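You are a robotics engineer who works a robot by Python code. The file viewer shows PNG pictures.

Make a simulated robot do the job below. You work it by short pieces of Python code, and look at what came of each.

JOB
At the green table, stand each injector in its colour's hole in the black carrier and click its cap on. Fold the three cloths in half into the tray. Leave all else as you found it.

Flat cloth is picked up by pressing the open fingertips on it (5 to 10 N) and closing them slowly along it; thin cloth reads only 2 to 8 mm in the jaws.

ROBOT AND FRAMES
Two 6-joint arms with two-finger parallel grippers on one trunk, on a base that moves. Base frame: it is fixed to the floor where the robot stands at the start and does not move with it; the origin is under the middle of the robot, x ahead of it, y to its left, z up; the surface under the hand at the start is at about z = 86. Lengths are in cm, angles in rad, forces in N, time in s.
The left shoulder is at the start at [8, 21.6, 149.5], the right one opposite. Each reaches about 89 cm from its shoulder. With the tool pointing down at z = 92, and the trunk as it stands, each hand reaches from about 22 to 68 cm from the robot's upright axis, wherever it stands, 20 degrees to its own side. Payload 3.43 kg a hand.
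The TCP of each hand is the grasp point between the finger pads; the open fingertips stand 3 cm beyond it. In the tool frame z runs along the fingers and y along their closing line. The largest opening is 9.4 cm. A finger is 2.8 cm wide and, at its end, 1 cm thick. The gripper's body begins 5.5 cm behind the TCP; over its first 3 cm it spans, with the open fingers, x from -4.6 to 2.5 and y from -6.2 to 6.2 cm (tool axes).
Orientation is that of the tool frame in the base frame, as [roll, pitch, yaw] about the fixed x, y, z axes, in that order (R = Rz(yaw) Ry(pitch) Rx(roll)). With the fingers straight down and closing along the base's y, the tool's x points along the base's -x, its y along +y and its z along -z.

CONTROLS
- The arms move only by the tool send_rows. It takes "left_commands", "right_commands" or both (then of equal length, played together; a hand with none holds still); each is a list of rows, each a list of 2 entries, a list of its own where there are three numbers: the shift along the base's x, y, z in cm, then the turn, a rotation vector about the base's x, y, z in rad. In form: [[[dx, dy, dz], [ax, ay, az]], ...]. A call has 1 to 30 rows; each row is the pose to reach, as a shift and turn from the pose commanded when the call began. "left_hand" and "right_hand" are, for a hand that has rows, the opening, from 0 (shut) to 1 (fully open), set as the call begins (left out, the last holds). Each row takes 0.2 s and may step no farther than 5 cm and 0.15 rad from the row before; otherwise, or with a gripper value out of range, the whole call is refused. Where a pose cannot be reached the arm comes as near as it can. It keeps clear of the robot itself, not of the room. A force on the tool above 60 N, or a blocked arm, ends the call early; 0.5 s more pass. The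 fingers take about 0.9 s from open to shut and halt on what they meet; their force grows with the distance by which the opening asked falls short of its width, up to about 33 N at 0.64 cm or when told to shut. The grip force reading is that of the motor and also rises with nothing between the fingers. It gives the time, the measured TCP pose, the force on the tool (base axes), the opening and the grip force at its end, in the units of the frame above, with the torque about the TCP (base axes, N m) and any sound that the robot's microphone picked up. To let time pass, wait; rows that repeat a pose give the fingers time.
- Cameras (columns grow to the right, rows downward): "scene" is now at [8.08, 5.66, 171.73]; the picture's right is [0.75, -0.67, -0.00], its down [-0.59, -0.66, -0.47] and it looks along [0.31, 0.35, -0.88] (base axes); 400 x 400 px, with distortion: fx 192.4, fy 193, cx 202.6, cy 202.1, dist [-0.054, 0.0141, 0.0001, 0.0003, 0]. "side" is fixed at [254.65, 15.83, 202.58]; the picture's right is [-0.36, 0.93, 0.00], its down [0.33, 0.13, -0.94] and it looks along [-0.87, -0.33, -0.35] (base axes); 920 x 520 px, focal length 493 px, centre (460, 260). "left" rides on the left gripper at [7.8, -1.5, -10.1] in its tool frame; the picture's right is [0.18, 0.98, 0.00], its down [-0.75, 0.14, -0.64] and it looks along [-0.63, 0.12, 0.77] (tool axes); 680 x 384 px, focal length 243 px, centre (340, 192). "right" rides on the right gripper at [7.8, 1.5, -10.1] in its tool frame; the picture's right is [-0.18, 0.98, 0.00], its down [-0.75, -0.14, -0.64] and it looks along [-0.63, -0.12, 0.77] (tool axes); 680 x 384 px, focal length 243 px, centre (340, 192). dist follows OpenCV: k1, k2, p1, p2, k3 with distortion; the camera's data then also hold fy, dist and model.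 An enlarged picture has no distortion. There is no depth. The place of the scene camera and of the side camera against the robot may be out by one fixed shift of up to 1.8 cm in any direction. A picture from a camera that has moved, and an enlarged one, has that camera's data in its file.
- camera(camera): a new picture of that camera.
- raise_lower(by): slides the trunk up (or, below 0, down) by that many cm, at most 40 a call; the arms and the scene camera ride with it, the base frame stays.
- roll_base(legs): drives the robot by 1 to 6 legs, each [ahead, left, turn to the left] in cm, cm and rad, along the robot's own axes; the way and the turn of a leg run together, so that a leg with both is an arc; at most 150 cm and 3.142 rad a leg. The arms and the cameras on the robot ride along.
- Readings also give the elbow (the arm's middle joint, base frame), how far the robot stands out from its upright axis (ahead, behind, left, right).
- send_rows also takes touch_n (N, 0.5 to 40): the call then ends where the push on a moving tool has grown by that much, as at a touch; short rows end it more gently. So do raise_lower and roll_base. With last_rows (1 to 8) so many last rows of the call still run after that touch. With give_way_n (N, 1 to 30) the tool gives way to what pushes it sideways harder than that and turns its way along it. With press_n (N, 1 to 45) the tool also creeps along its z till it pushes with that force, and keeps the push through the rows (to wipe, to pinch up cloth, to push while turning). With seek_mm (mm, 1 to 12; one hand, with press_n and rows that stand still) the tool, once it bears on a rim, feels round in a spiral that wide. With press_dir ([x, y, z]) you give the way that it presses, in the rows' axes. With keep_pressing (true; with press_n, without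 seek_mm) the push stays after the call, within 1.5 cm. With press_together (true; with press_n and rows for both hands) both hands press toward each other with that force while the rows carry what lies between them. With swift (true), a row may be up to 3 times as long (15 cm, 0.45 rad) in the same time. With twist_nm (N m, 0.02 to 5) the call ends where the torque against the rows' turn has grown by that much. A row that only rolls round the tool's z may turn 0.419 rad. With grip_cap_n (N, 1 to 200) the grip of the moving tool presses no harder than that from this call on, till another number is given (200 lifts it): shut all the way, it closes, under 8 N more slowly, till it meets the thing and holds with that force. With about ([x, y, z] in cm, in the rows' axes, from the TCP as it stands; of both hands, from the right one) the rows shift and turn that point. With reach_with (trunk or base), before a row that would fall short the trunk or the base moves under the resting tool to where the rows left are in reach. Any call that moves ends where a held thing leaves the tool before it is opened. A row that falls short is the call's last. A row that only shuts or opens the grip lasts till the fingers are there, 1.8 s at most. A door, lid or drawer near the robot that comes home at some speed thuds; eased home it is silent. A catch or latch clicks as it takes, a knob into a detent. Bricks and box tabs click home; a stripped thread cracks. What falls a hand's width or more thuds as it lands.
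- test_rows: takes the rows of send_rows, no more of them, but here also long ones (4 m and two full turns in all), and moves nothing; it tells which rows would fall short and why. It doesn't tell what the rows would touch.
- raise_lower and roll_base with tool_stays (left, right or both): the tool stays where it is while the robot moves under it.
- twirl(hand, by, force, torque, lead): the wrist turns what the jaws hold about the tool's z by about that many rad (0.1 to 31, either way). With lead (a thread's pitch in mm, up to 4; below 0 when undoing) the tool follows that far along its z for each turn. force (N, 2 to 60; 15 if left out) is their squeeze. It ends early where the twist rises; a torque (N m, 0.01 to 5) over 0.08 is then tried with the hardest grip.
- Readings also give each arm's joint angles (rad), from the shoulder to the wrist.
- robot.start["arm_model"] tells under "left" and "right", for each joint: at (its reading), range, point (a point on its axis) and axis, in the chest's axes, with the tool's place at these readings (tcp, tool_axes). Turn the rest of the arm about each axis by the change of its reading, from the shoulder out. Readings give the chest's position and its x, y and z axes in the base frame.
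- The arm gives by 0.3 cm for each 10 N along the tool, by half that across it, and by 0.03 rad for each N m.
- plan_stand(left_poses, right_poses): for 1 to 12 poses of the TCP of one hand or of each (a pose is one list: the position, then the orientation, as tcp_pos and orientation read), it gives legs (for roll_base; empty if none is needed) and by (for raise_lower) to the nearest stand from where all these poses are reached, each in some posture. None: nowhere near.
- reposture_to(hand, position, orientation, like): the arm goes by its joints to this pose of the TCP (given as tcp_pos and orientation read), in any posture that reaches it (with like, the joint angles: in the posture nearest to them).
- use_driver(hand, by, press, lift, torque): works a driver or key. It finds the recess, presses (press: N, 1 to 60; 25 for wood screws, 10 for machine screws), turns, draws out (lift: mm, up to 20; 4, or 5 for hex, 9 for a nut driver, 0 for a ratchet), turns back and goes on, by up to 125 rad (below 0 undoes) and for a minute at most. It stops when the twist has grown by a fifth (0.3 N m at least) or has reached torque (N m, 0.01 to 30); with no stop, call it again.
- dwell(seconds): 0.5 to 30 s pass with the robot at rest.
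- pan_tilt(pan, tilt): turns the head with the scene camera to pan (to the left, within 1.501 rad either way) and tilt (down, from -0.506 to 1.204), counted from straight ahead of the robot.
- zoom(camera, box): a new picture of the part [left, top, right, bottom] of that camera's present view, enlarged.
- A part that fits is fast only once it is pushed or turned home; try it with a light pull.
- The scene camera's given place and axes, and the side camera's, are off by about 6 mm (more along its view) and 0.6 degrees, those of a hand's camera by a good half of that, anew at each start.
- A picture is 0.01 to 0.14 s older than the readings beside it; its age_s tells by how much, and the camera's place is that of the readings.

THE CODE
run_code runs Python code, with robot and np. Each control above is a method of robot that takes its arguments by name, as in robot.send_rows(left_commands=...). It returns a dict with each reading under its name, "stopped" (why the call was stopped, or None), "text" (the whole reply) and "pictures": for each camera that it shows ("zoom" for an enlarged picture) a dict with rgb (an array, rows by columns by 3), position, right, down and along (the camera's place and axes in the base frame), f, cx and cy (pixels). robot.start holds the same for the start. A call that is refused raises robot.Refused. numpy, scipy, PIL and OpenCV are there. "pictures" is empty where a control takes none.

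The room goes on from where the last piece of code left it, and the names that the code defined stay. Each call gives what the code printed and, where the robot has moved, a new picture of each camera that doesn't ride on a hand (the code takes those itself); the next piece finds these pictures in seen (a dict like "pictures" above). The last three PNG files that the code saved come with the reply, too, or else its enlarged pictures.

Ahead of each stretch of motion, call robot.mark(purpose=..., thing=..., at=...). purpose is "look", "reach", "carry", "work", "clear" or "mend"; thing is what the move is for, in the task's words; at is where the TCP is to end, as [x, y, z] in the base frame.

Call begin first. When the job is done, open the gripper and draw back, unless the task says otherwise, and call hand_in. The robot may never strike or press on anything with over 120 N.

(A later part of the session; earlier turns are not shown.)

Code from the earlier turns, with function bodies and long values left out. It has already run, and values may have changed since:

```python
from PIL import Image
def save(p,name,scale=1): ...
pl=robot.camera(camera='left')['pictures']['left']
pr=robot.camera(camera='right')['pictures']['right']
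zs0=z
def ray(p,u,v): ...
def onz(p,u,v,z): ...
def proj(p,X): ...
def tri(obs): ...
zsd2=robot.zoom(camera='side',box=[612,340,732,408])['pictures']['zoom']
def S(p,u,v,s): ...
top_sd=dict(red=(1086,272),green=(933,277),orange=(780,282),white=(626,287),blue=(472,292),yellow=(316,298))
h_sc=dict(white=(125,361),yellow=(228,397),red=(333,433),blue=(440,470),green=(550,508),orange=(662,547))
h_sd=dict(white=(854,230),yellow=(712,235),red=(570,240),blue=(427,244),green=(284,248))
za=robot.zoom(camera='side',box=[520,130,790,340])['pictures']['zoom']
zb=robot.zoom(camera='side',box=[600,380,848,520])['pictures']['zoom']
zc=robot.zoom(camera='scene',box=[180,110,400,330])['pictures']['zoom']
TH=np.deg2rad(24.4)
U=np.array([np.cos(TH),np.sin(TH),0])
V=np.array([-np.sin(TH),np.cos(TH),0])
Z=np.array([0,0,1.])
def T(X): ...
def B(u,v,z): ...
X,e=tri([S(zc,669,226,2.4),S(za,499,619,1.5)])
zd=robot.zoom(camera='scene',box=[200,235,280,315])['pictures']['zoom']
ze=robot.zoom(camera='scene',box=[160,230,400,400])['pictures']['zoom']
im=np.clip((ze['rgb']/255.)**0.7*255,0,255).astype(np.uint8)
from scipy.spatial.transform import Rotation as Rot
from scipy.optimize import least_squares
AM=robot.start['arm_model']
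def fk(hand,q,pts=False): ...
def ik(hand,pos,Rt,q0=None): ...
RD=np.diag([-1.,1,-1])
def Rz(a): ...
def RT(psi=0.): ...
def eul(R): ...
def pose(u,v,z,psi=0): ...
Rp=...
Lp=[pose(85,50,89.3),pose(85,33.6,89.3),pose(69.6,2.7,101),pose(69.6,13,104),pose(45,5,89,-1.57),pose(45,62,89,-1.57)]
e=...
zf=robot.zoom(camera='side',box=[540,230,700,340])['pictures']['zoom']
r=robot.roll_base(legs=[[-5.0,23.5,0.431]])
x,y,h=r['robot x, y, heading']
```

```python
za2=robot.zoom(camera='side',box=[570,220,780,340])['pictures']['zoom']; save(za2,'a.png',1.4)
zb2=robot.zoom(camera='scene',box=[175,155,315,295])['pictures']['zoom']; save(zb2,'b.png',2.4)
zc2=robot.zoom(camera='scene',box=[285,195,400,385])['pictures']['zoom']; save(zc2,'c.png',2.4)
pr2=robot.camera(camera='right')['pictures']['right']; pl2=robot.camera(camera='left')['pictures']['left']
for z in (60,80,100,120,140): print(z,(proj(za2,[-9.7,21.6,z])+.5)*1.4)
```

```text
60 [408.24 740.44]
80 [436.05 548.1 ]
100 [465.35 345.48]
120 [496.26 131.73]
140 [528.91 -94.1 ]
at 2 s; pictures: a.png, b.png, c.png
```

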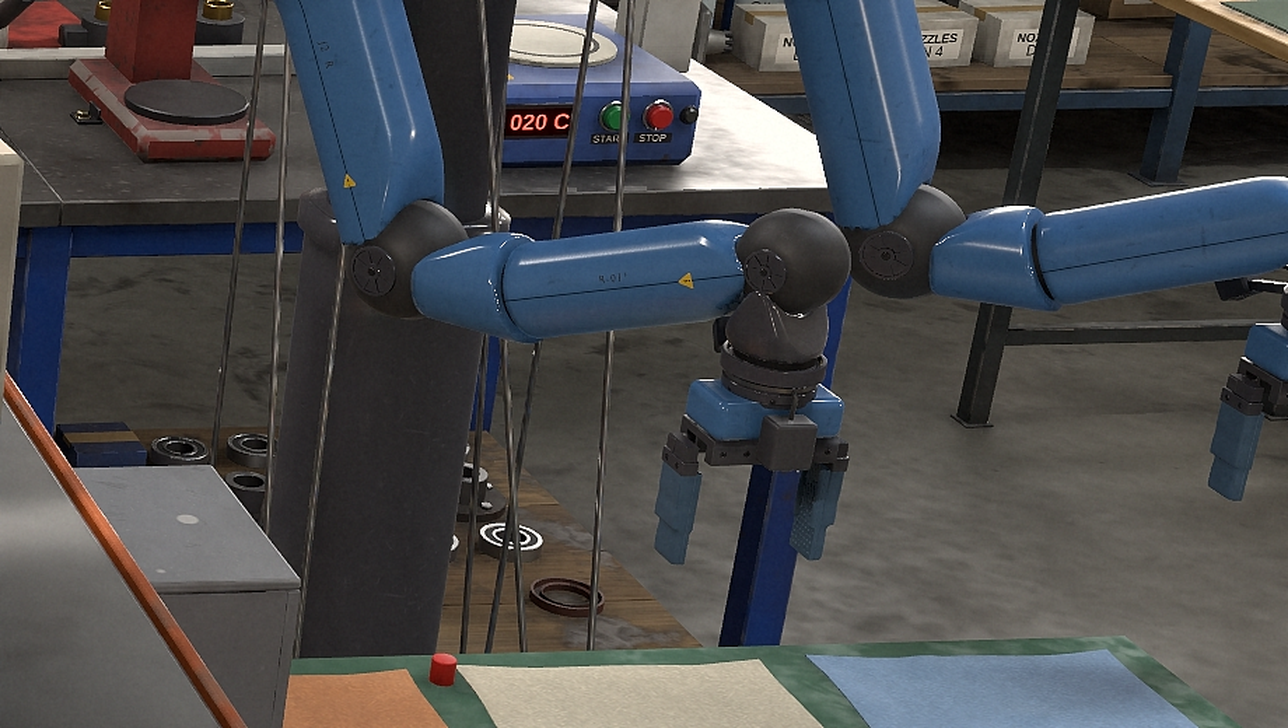

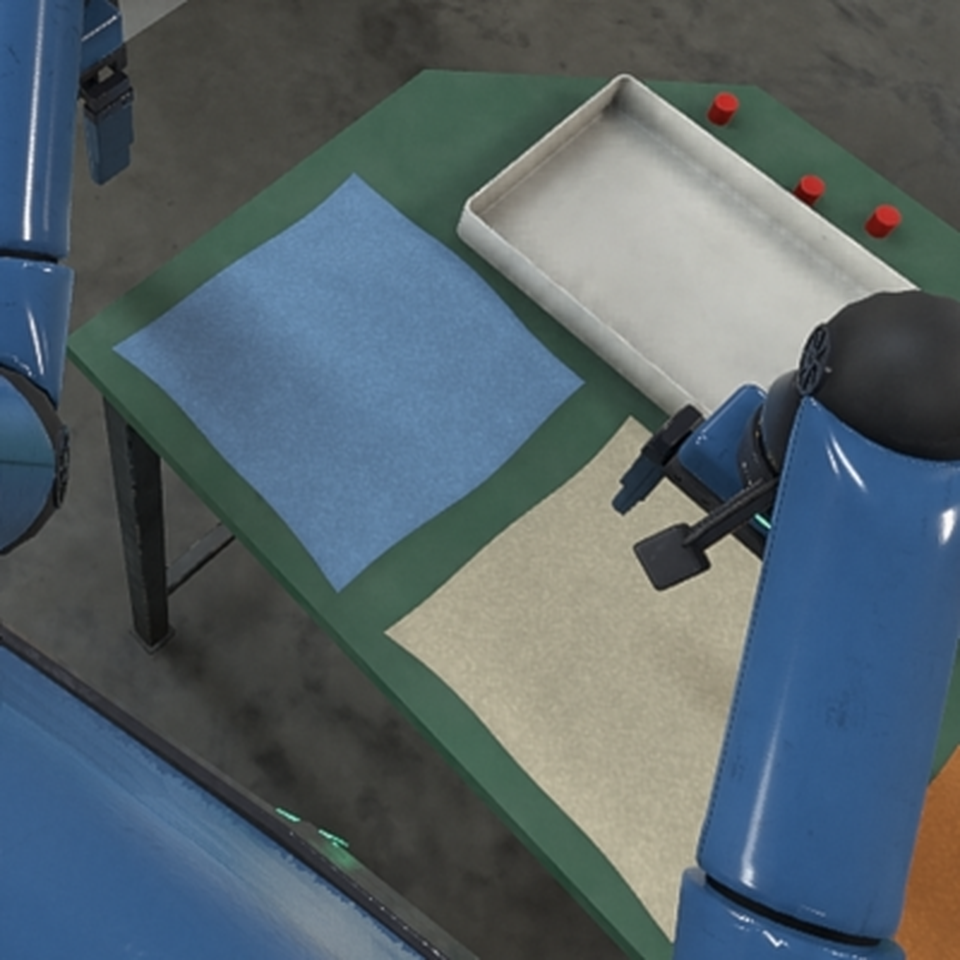

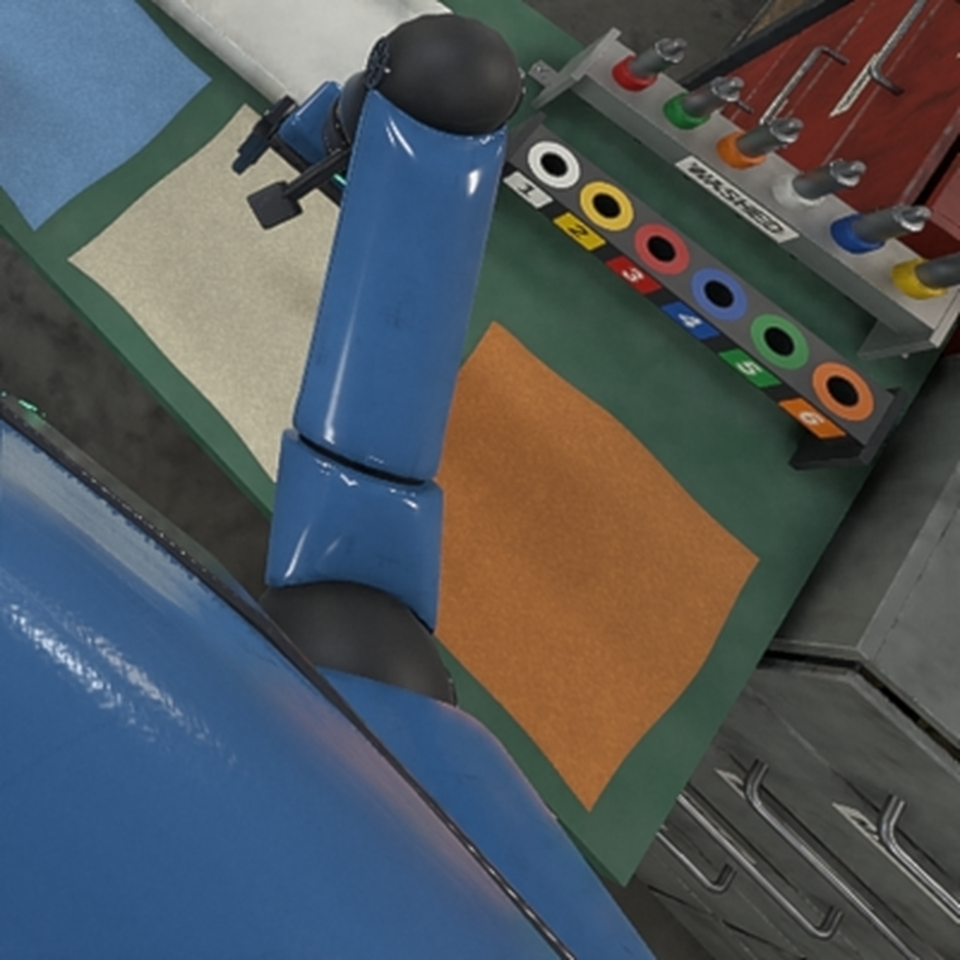

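```python
print('left leg',T(onz(*S(zb2,152,645,2.4),0)))
for nm,q in dict(bl_nl=(113,348),bl_fl=(354,173),bl_fr=(585,382),bl_nr=(338,592),be_nl=(385,633),be_fl=(632,416),t_nl=(68,340)).items(): print(nm,T(onz(*S(zb2,*q,2.4),86)))
for nm,q in dict(o_fl=(494,321),o_fr=(759,559),o_nr=(590,811),t_nr=(626,879)).items(): print(nm,T(onz(*S(zc2,*q,2.4),86)))
for nm,q in dict(white=(553,164),yellow=(606,206),red=(661,249),blue=(719,294),green=(779,341),orange=(843,391)).items(): print(nm,T(onz(*S(zc2,*q,2.4),92.3)))
robot.mark(purpose='reach',thing='green table',at=[float(x) for x in B(65,26.4,105)])
r=robot.roll_base(legs=[[19.0,0,-0.008]],touch_n=15)
print(r['text'])
x,y,h=r['robot x, y, heading']; print(T([x,y,0]),h-TH)
robot.mark(purpose='look',thing='injectors and black carrier',at=r['right_tcp_pos'])
r=robot.pan_tilt(pan=-0.15,tilt=1.05)
```

```text
left leg [32.86 64.86  0.  ]
bl_nl [32.78 65.77 86.  ]
bl_fl [57.45 65.05 86.  ]
bl_fr [57.01 40.58 86.  ]
bl_nr [32.3  41.38 86.  ]
be_nl [32.69 37.3  86.  ]
be_fl [57.46 36.54 86.  ]
t_nl [30.68 68.52 86.  ]
o_fl [57.44  8.04 86.  ]
o_fr [ 57.02 -16.49  86.  ]
o_nr [ 32.29 -15.86  86.  ]
t_nr [ 30.75 -19.52  86.  ]
white [69.96 13.79 92.3 ]
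yellow [69.93  8.58 92.3 ]
red [69.96  3.43 92.3 ]
blue [70.01 -1.74 92.3 ]
green [70.02 -6.86 92.3 ]
orange [ 70.04 -12.07  92.3 ]
clock: 6.8
left_tcp_pos: [21.48, 91.98, 104.83]
left_orientation: [3.138, 0.004, -2.719]
left_ft_force: [0.2, 0.5, -1.0]
left_torque: [-0.32, -0.14, 0.24]
left_grip_width: 9.41
left_grasp_force: 0.1
left_joint angles: [0.771, 0.232, 0.0, 1.782, 0.0, -2.011, -0.771]
left_elbow: [10.3, 63.7, 115.1]
right_tcp_pos: [48.45, 50.79, 104.93]
right_orientation: [-3.142, 0.0, -2.719]
right_ft_force: [0.8, 0.0, -0.4]
right_torque: [0.05, 0.12, 0.07]
right_grip_width: 9.41
right_grasp_force: 0.1
right_joint angles: [-0.564, 0.305, 0.0, 1.681, 0.0, -1.986, 0.564]
right_elbow: [31.6, 25.3, 116.0]
trunk travel left (down, up): [-82.6, 1.4]
robot x, y, heading: [7.69, 29.48, 0.423]
stands out: [51.0, 39.0, 57.0, 37.0]
chest position: [7.52, 29.68, 149.48]
chest axes: [[0.9118, 0.4106, -0.0005], [-0.4106, 0.9118, -0.0001], [0.0005, 0.0003, 1.0]]
head pan, tilt: [0.841, 1.08]
[19.18 23.67  0.  ] -0.0028603374866164044
at 8 s; pictures: scene, side
```

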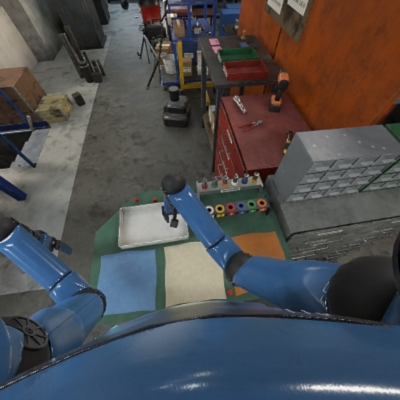

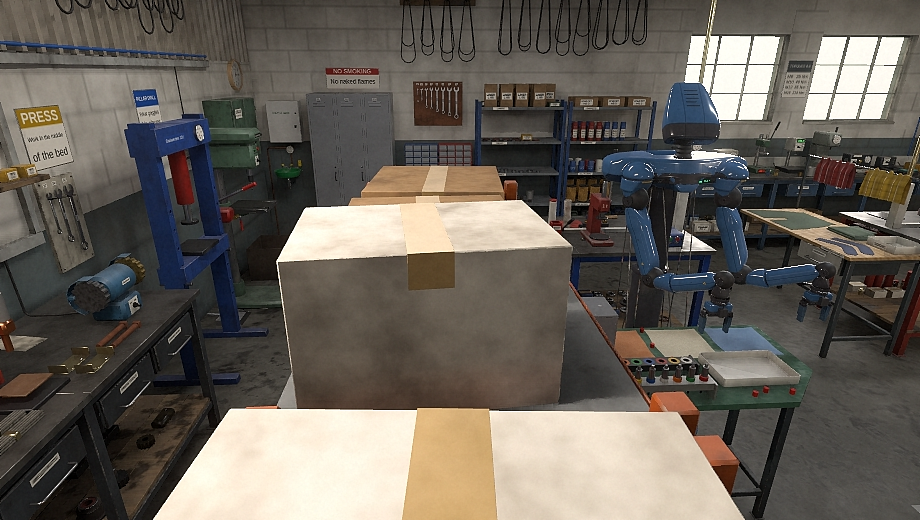

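```python
last=r
print(r['text'])
zs3=robot.zoom(camera='scene',box=[190,160,280,250])['pictures']['zoom']; save(zs3,'a.png',2.4)
pr3=robot.camera(camera='right')['pictures']['right']; save(pr3,'r.png',2)
zs4=robot.zoom(camera='scene',box=[85,170,245,330])['pictures']['zoom']; save(zs4,'b.png',2.4)
pl3=robot.camera(camera='left')['pictures']['left']
print({k:v for k,v in zs3.items() if k!='rgb'})
```

```text
clock: 8.5
left_tcp_pos: [21.45, 91.97, 104.84]
left_orientation: [3.138, 0.004, -2.719]
left_ft_force: [0.2, 0.4, -1.0]
left_torque: [-0.32, -0.15, 0.23]
left_grip_width: 9.41
left_grasp_force: 0.1
left_joint angles: [0.771, 0.232, 0.0, 1.782, 0.0, -2.011, -0.771]
left_elbow: [10.3, 63.7, 115.1]
right_tcp_pos: [48.42, 50.78, 104.95]
right_orientation: [-3.142, 0.0, -2.719]
right_ft_force: [0.7, 0.1, -0.5]
right_torque: [0.04, 0.1, 0.09]
right_grip_width: 9.41
right_grasp_force: 0.1
right_joint angles: [-0.564, 0.305, 0.0, 1.681, 0.0, -1.986, 0.564]
right_elbow: [31.6, 25.3, 116.0]
trunk travel left (down, up): [-82.6, 1.4]
robot x, y, heading: [7.69, 29.48, 0.423]
stands out: [51.0, 39.0, 57.0, 37.0]
chest position: [7.47, 29.66, 149.48]
chest axes: [[0.9118, 0.4106, -0.0002], [-0.4106, 0.9118, -0.0001], [0.0001, 0.0002, 1.0]]
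head pan, tilt: [-0.152, 1.049]
{'position': array([ 17.76,  32.99, 171.97]), 'right': array([ 0.27, -0.96,  0.  ]), 'down': array([-0.84, -0.23, -0.5 ]), 'along': array([ 0.48,  0.13, -0.87]), 'f': 846.5, 'cx': 55.5, 'cy': 186.9, 'age_s': 0.046}
at 8 s; pictures: a.png, r.png, b.png
```

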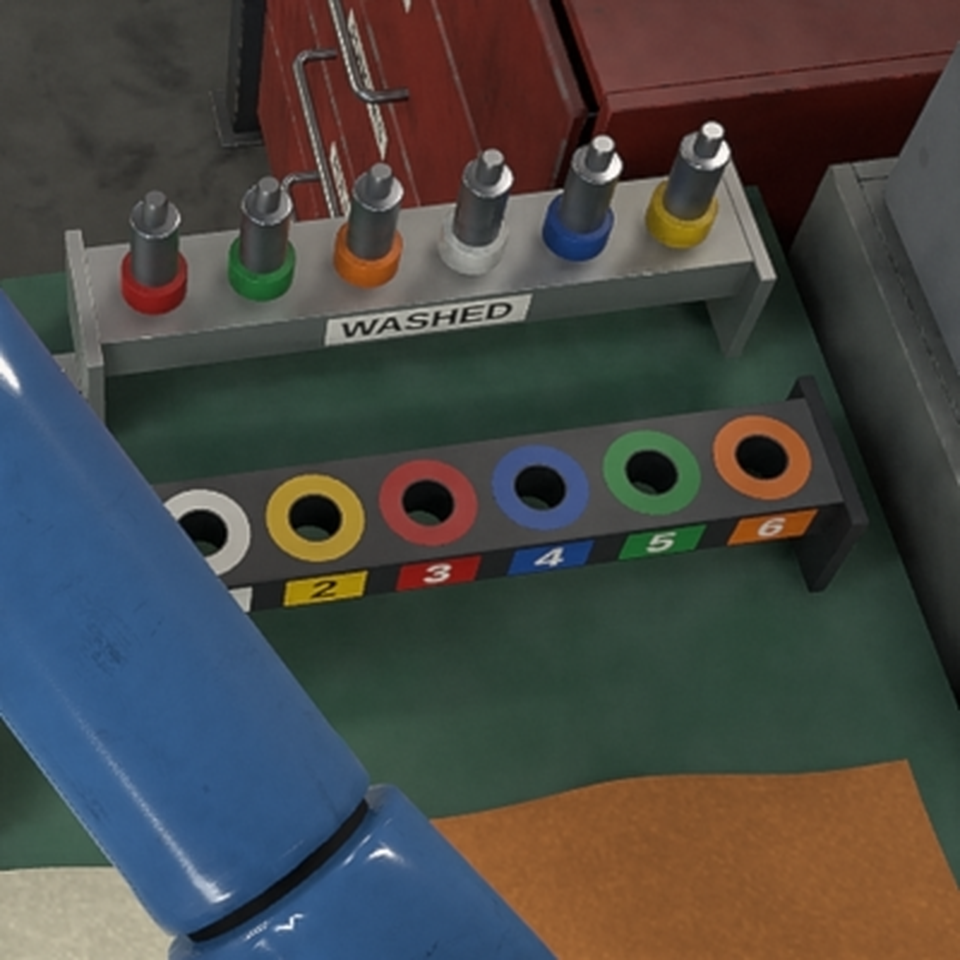

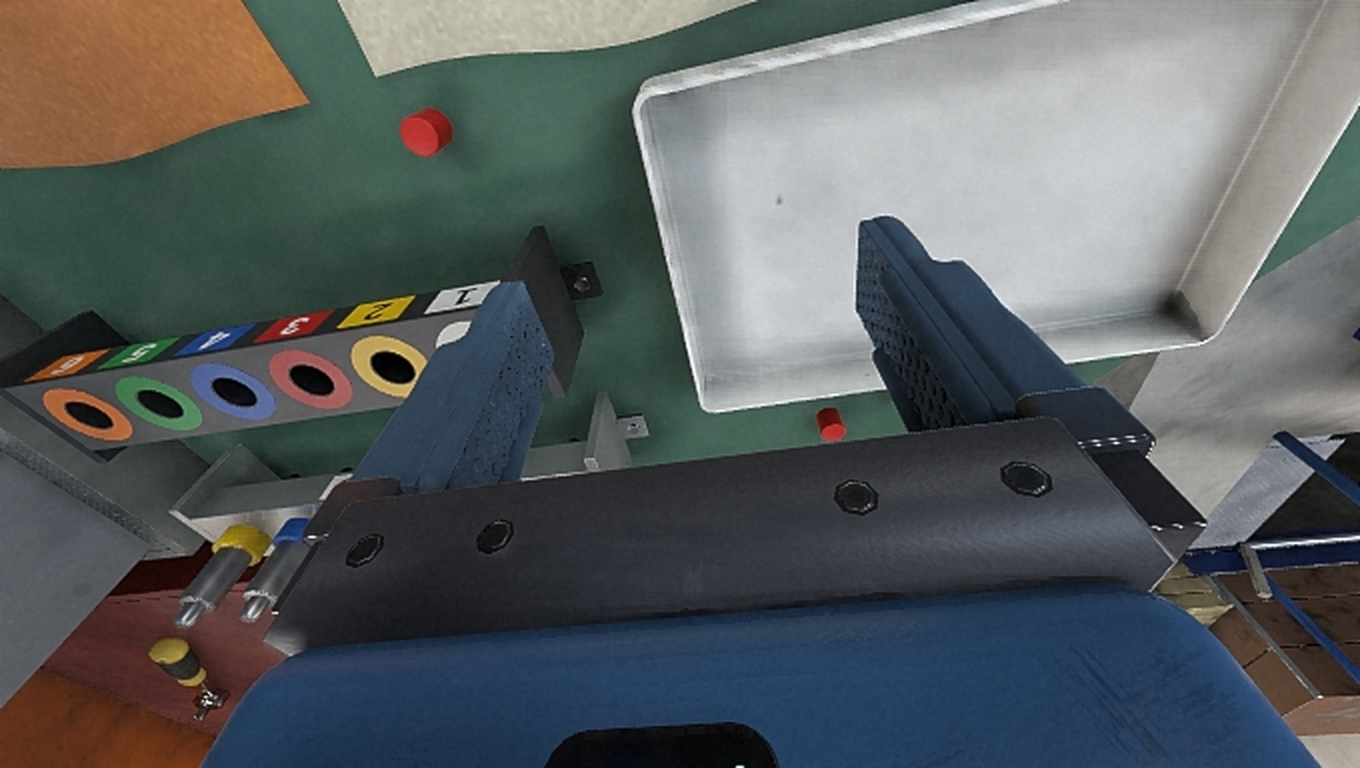

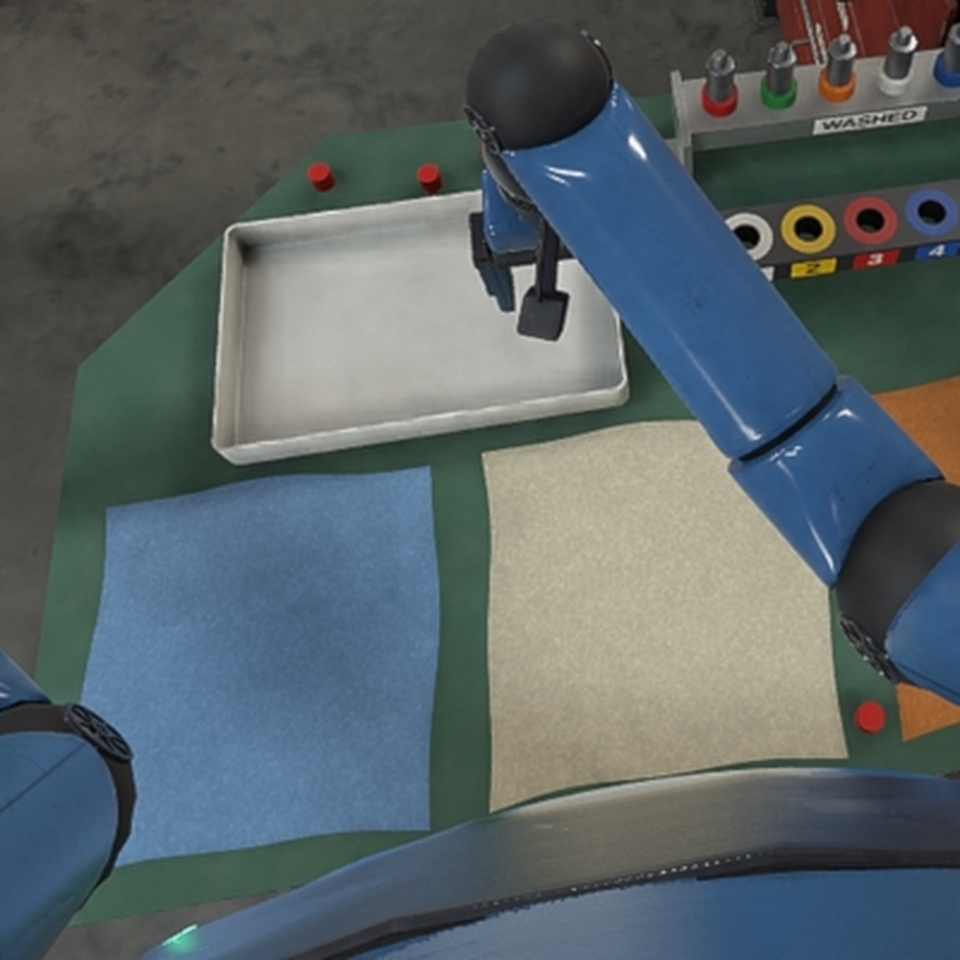

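```python
top3=dict(red=(156,198),green=(268,185),orange=(381,171),white=(492,158),blue=(602,144),yellow=(712,131))
h3=dict(yellow=(315,517),red=(428,502),blue=(540,487),green=(651,472),orange=(762,457))
for k in top3: print(k,T(onz(*S(zs3,*top3[k],2.4),99.1)),T(tri([S(zs3,*top3[k],2.4),S(zsd2,*top_sd[k],1.5)])[0]))
for k in h3: print(k,T(onz(*S(zs3,*h3[k],2.4),92.3)))
for k,q in dict(yellow=(393,366),red=(311,379),blue=(233,391),green=(159,403),orange=(87,414)).items(): print('hand',k,T(onz(*S(pr3,*q,2),92.3)))
def cur(hand,r=None):
    r=last if r is None else r
    return T(np.array(r[hand+'_tcp_pos'])),Rot.from_euler('xyz',r[hand+'_orientation']).as_matrix()
def dense(pts,rad):
    pts=[np.array(p,float) for p in pts]; out=[pts[0]]
    if np.isscalar(rad): rad=[rad]*(len(pts)-2)
    def line(a,b): 
        for t in np.linspace(0,1,40)[1:]: out.append(a+(b-a)*t)
    for i in range(1,len(pts)-1):
        a,b,c=pts[i-1],pts[i],pts[i+1]
        la,lc=np.linalg.norm(a-b),np.linalg.norm(c-b)
        ra=min(rad[i-1],np.linalg.norm(out[-1]-b)); rc=min(rad[i-1],lc*(0.5 if i<len(pts)-2 else 1))
        p0=b+(a-b)/max(la,1e-9)*ra; p2=b+(c-b)/max(lc,1e-9)*rc
        line(out[-1],p0)
        for t in np.linspace(0,1,20)[1:]: out.append((1-t)**2*p0+2*t*(1-t)*b+t*t*p2)
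    line(out[-1],pts[-1]); return np.array(out)
def ease(t,a=0.25,b=0.3):
    ts=np.linspace(0,1,401); w=np.minimum(1,np.minimum((ts+.02)/a,(1.02-ts)/b)); s=np.r_[0,np.cumsum((w[1:]+w[:-1])/2)]; return np.interp(t,ts,s/s[-1])
def plan(hand,pts,R1=None,rad=3,step=3.0,n=None,rspan=(0,1),start=None):
    p0,R0=cur(hand) if start is None else start
    R1=R0 if R1 is None else R1
    D=dense([p0]+list(pts),rad); s=np.r_[0,np.cumsum(np.linalg.norm(np.diff(D,axis=0),axis=1))]; L=s[-1]
    rv=Rot.from_matrix(R1@R0.T).as_rotvec(); A=np.linalg.norm(rv)
    if n is None: n=int(max(2,np.ceil(L/step/0.75),np.ceil(A/0.14/0.74/(rspan[1]-rspan[0]))))
    out=[]
    for i in range(1,n+1):
        f=ease(i/n); p=np.array([np.interp(f*L,s,D[:,k]) for k in range(3)])
        g=np.clip((f-rspan[0])/(rspan[1]-rspan[0]),0,1)
        out.append((p,Rot.from_rotvec(rv*g).as_matrix()@R0))
    return out
def torows(hand,poses,start=None):
    p0,R0=cur(hand) if start is None else start
    return [[[float(x) for x in B(*(p-p0))],[float(x) for x in Rot.from_matrix(R@R0.T).as_rotvec()]] for p,R in poses]
def brief(r,hands=('left','right')):
    print('t',r.get('clock'),'stopped:',r['stopped'],'chest',r['chest position'][2])
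    for h in hands:
        p,R=cur(h,r); e=Rot.from_matrix(Rz(-TH)@R@RD.T).as_rotvec()
        F=T(np.array(r[h+'_ft_force']))
        print(' ',h,p,'rot',np.round(e,3).tolist(),'F',F,'w',r[h+'_grip_width'],'g',r[h+'_grasp_force'])
    known=('clock','left_','right_','trunk travel','robot x','stands out','chest ','head pan')
    for l in r['text'].split('\n'):
        if not l.startswith(known): print('  >',l)
def send(left=None,right=None,lh=None,rh=None,test=False,quiet=False,**kw):
    global last
    a={}
    if left is not None and right is not None:
        n=max(len(left),len(right)); left=left+[left[-1]]*(n-len(left)); right=right+[right[-1]]*(n-len(right))
    if left is not None: a['left_commands']=torows('left',left)
    if right is not None: a['right_commands']=torows('right',right)
    if test:
        r=robot.test_rows(**a); print(r['text']); return r
    if lh is not None: a['left_hand']=float(lh)/9.4
    if rh is not None: a['right_hand']=float(rh)/9.4
    r=robot.send_rows(**a,**kw); last=r
    if not quiet: brief(r,[h for h,x in (('left',left),('right',right)) if x is not None])
    return r
def mark(purpose,thing,p): robot.mark(purpose=purpose,thing=thing,at=[round(float(x),2) for x in B(*p)])
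RS=RT(-np.pi/2)
tgt=[83.0,13.3,104.0]
P=plan('right',[tgt],RS); print(len(P)); send(right=P,test=True)
```

```text
red [83.7  13.33 99.1 ] [83.29 12.97 99.29]
green [83.64  8.27 99.1 ] [83.25  7.86 99.23]
orange [83.64  3.12 99.1 ] [83.26  2.68 99.21]
white [83.59 -1.98 99.1 ] [83.24 -2.48 99.16]
blue [83.6  -7.09 99.1 ] [83.27 -7.65 99.14]
yellow [ 83.55 -12.23  99.1 ] [ 83.28 -12.87  99.07]
yellow [70.31  8.28 92.3 ]
red [70.28  3.15 92.3 ]
blue [70.26 -1.97 92.3 ]
green [70.24 -7.09 92.3 ]
orange [ 70.22 -12.25  92.3 ]
hand yellow [71.34  7.82 92.3 ]
hand red [71.32  2.43 92.3 ]
hand blue [71.28 -2.9  92.3 ]
hand green [71.28 -8.21 92.3 ]
hand orange [ 71.23 -13.53  92.3 ]
16
every row is in reach
at 8 s; pictures: scene, side
```

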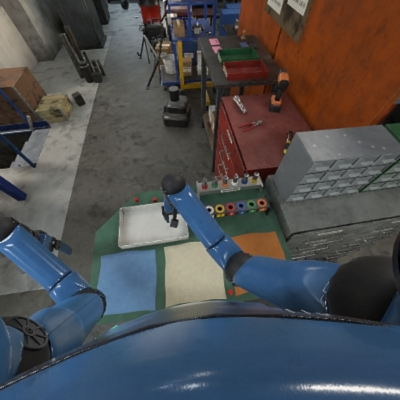

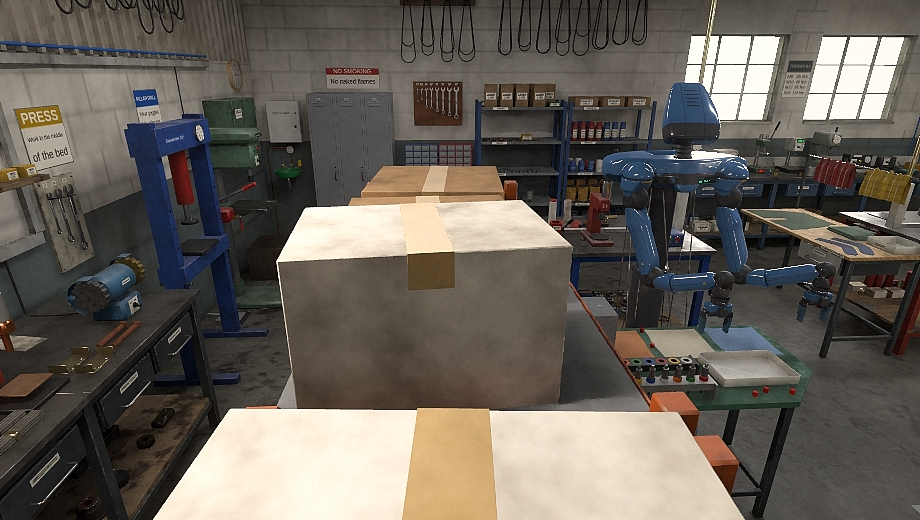

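```python
tgt=[83.7,13.3,104.6]
mark('reach','red injector',tgt)
send(right=plan('right',[tgt],RS),rh=4.4)
def cam(name): 
    p=robot.camera(camera=name)['pictures'][name]; p['reading']=last; return p
def zoom(name,box):
    p=robot.zoom(camera=name,box=[float(b) for b in box])['pictures']['zoom']; p['reading']=last; return p
pr4=cam('right'); save(pr4,'r.png',2)
zr4=zoom('right',[190,50,430,185]); save(zr4,'a.png',2)
zsd4=zoom('side',[630,320,750,388]); save(zsd4,'b.png',1.5)
```

```text
t 11.9 stopped: None chest 149.49
  right [ 83.7   13.27 104.63] rot [0.001, -0.001, -1.57] F [-0.55  1.46  1.  ] w 4.39 g 0.1
  > right joints allow a turn about the tool's z of: [1.222, -4.712]
at 12 s; pictures: scene, side, r.png, a.png, b.png
```

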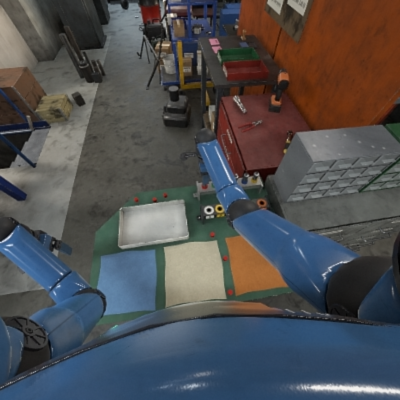

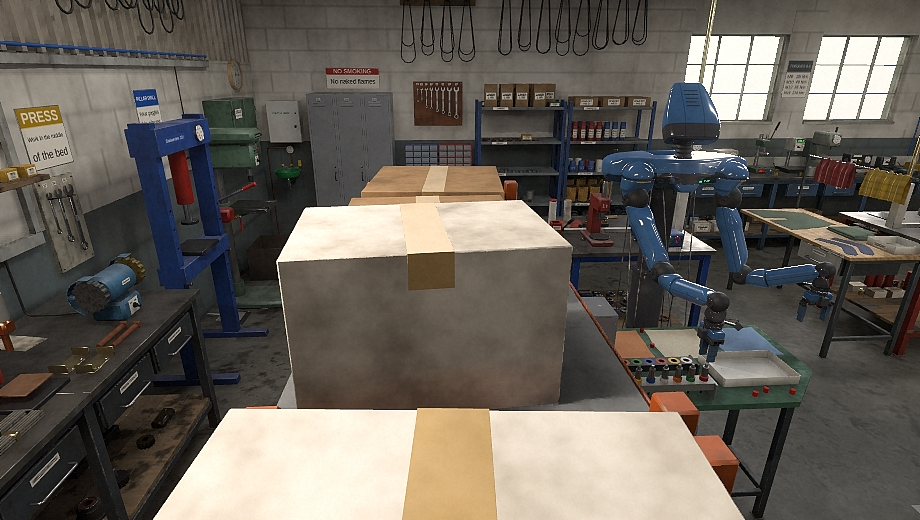

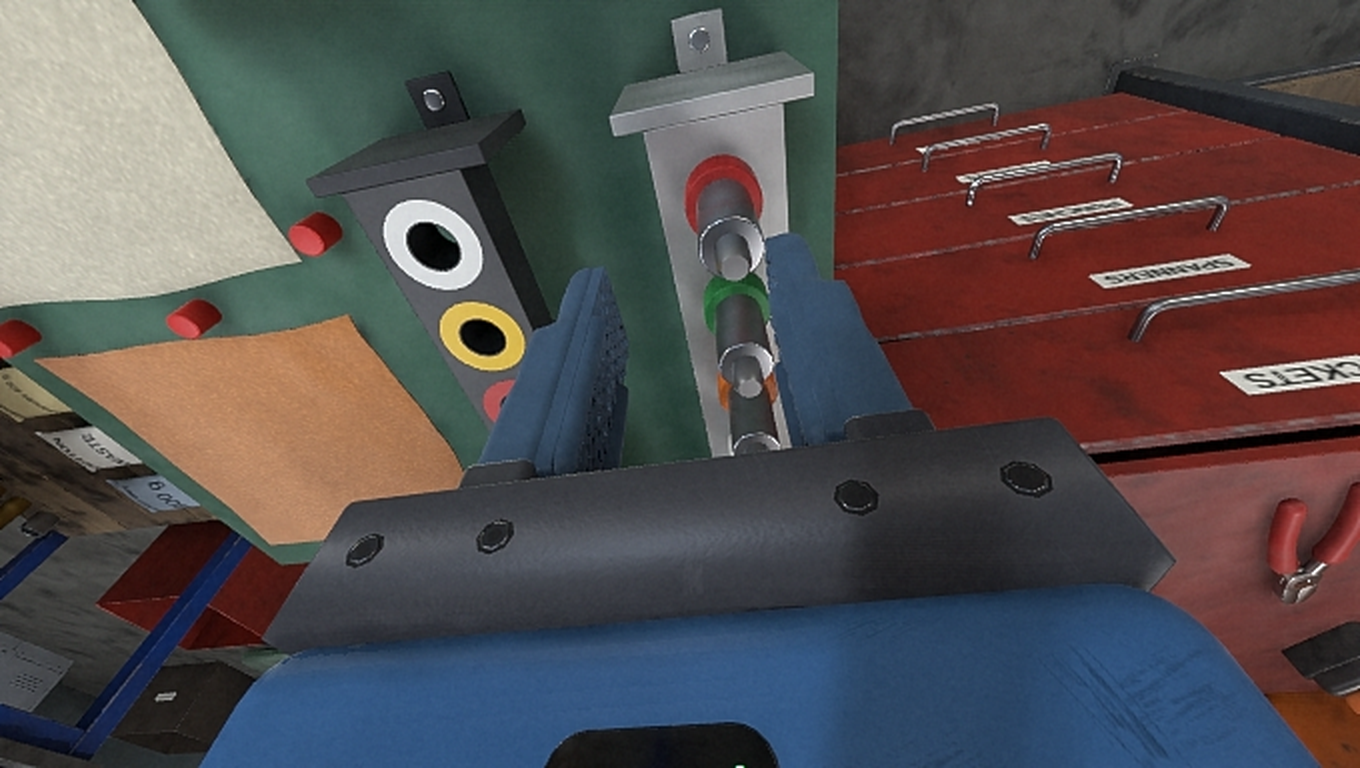

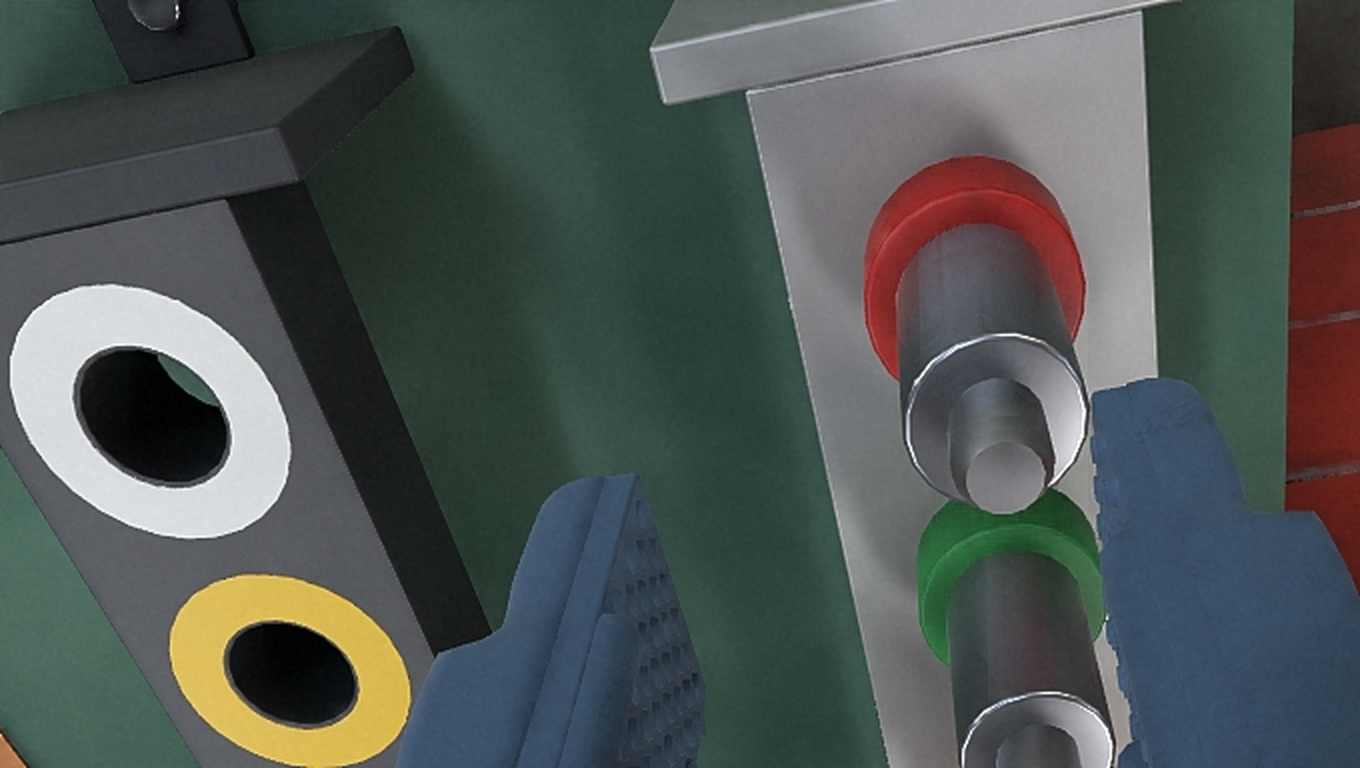

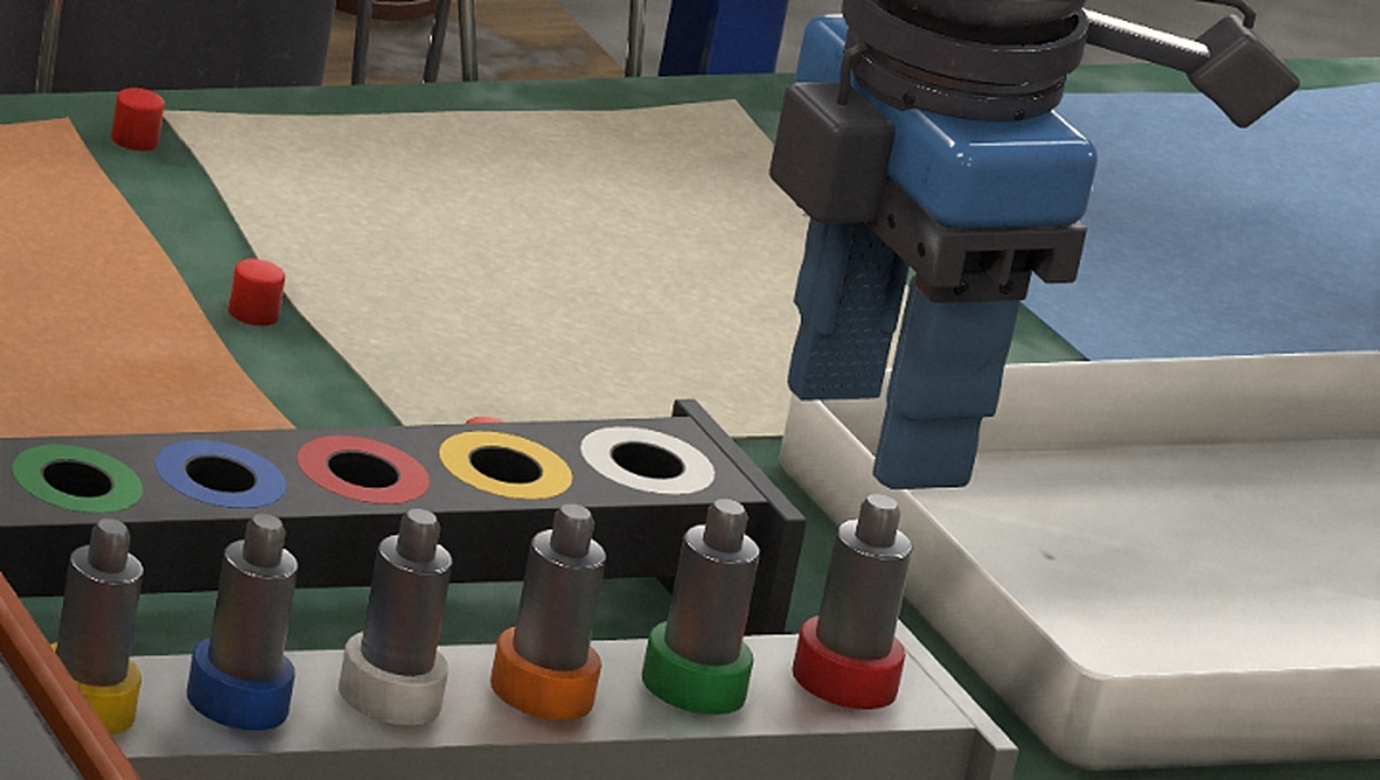

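```python
from scipy.ndimage import map_coordinates, gaussian_filter
def Bv(X): X=np.array(X,float); return X[...,0:1]*U+X[...,1:2]*V+X[...,2:3]*Z
def sample(p,XT,sig=0.7):
    px=proj(p,Bv(XT)); im=gaussian_filter(np.asarray(p['rgb'],float),(sig,sig,0))
    out=np.stack([map_coordinates(im[...,c],[px[...,1],px[...,0]],order=1,cval=np.nan) for c in range(3)],-1); return out
def rect(p,c,z,half=4,res=0.02):
    if np.isscalar(half): half=(half,half)
    uu=np.arange(c[0]+half[0],c[0]-half[0],-res); vv=np.arange(c[1]+half[1],c[1]-half[1],-res)
    G=np.stack(list(np.meshgrid(uu,vv,indexing='ij'))+[np.full((len(uu),len(vv)),z)],-1)
    return np.nan_to_num(sample(p,G,0.3)).astype(np.uint8)
def fitc(p,c,z,r0,w=0.35,angs=None,fixr=False,it=3):
    c=np.array(c[:2],float); r=r0
    a=np.linspace(0,2*np.pi,120,endpoint=False) if angs is None else np.array(angs)
    for k in range(it):
        rr=np.linspace(r-w,r+w,71)
        G=np.stack([c[0]+np.cos(a)[:,None]*rr,c[1]+np.sin(a)[:,None]*rr,np.full((len(a),71),z)],-1)
        I=sample(p,G); g=np.linalg.norm(np.diff(I,axis=1),axis=2); ok=~np.isnan(g).any(1); g=gaussian_filter(np.nan_to_num(g),(0,2))
        j=g.argmax(1); re=(rr[j]+rr[j+1])/2
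        P=np.stack([c[0]+np.cos(a)*re,c[1]+np.sin(a)*re],-1)[ok]
        f=least_squares(lambda x:np.linalg.norm(P-x[:2],axis=1)-(r0 if fixr else x[2]),[*c,r],loss='cauchy',f_scale=0.025)
        c=f.x[:2]; r=r0 if fixr else f.x[2]; w=max(w*0.6,0.1)
    return c,r,float(np.mean(np.abs(f.fun)<0.04))
OBS=[] # (landmark, pic, camname, stand, px)
def addring(k,p,camn,st,px,s,z=92.3,r0=1.95):
    c0=T(onz(*S(p,*px,s),z)); c,r,q=fitc(p,c0,z,r0,0.45)
    print(k,camn,st,c,round(r,3),round(q,2),c-c0[:2])
    if q>0.45: OBS.append(('h_'+k,p,camn,st,proj(p,B(c[0],c[1],z))))
for k,q in h_sc.items(): addring(k,zs0,'scene',0,q,2.2)
for k,q in h_sd.items(): addring(k,zsd2,'side',-1,q,1.5)
for k,q in dict(white=(553,164),yellow=(606,206),red=(661,249),blue=(719,294),green=(779,341),orange=(843,391)).items(): addring(k,zc2,'scene',1,q,2.4)
for k,q in h3.items(): addring(k,zs3,'scene',2,q,2.4)
for k,q in dict(yellow=(393,366),red=(311,379),blue=(233,391),green=(159,403),orange=(87,414)).items(): addring(k,pr3,'right',2,q,2)
for k,q in dict(white=(153,415),yellow=(290,672)).items(): addring(k,zr4,'right',2,q,2)
for k,q in dict(red=(921,299)).items(): addring(k,pr,'right',0,q,1.5)
for k,q in dict(orange=(140,395)).items(): addring(k,pl,'left',0,q,1.5)
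save(pl3,'a.png',1.5); save(pr2,'b.png',1.5); save(pl2,'c.png',1.5)
```

```text
white scene 0 [69.83 13.3 ] 2.175 0.93 [0.03 0.02]
yellow scene 0 [69.83  8.17] 2.171 0.95 [0.05 0.02]
red scene 0 [69.82  3.05] 2.165 0.9 [0.02 0.01]
blue scene 0 [69.83 -2.07] 2.156 0.88 [0.02 0.  ]
green scene 0 [69.83 -7.2 ] 2.157 0.92 [0.01 0.03]
orange scene 0 [ 69.82 -12.33] 2.168 0.91 [0.02 0.03]
white side -1 [69.61 12.59] 2.206 0.91 [ 0.02 -0.02]
yellow side -1 [69.59  7.38] 2.203 0.88 [-0.01 -0.  ]
red side -1 [69.55  2.17] 2.197 0.85 [-0.06  0.01]
blue side -1 [69.51 -3.03] 2.183 0.88 [-0.05  0.01]
green side -1 [69.51 -8.25] 2.193 0.89 [ 0.   -0.02]
white scene 1 [69.97 13.75] 2.194 0.53 [ 0.01 -0.03]
yellow scene 1 [69.99  8.61] 2.194 0.44 [0.05 0.03]
red scene 1 [69.98  3.45] 2.174 0.46 [0.02 0.02]
blue scene 1 [70.02 -1.71] 2.172 0.47 [0.02 0.03]
green scene 1 [70.03 -6.87] 2.17 0.49 [ 0.01 -0.01]
orange scene 1 [ 70.02 -12.03] 2.192 0.53 [-0.02  0.04]
yellow scene 2 [70.3   8.29] 2.174 0.96 [-0.01  0.01]
red scene 2 [70.3   3.16] 2.166 0.95 [0.02 0.01]
blue scene 2 [70.28 -1.98] 2.157 0.88 [ 0.02 -0.01]
green scene 2 [70.25 -7.11] 2.161 0.89 [ 0.02 -0.02]
orange scene 2 [ 70.25 -12.23] 2.174 0.9 [0.03 0.02]
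yellow right 2 [71.43  7.71] 2.261 0.55 [ 0.1  -0.12]
red right 2 [71.42  2.36] 2.245 0.63 [ 0.1  -0.07]
blue right 2 [71.4  -2.98] 2.236 0.54 [ 0.12 -0.08]
green right 2 [71.38 -8.27] 2.247 0.58 [ 0.1  -0.06]
orange right 2 [ 71.35 -13.56] 2.258 0.54 [ 0.11 -0.02]
white right 2 [71.49 13.3 ] 2.282 1.0 [-0.05 -0.07]
yellow right 2 [71.49  7.89] 2.28 1.0 [-0.02 -0.1 ]
red right 0 [72.75  4.28] 2.318 0.53 [0.22 0.06]
orange left 0 [ 71.97 -14.09] 2.275 0.38 [ 0.04 -0.01]
at 12 s; pictures: a.png, b.png, c.png
```

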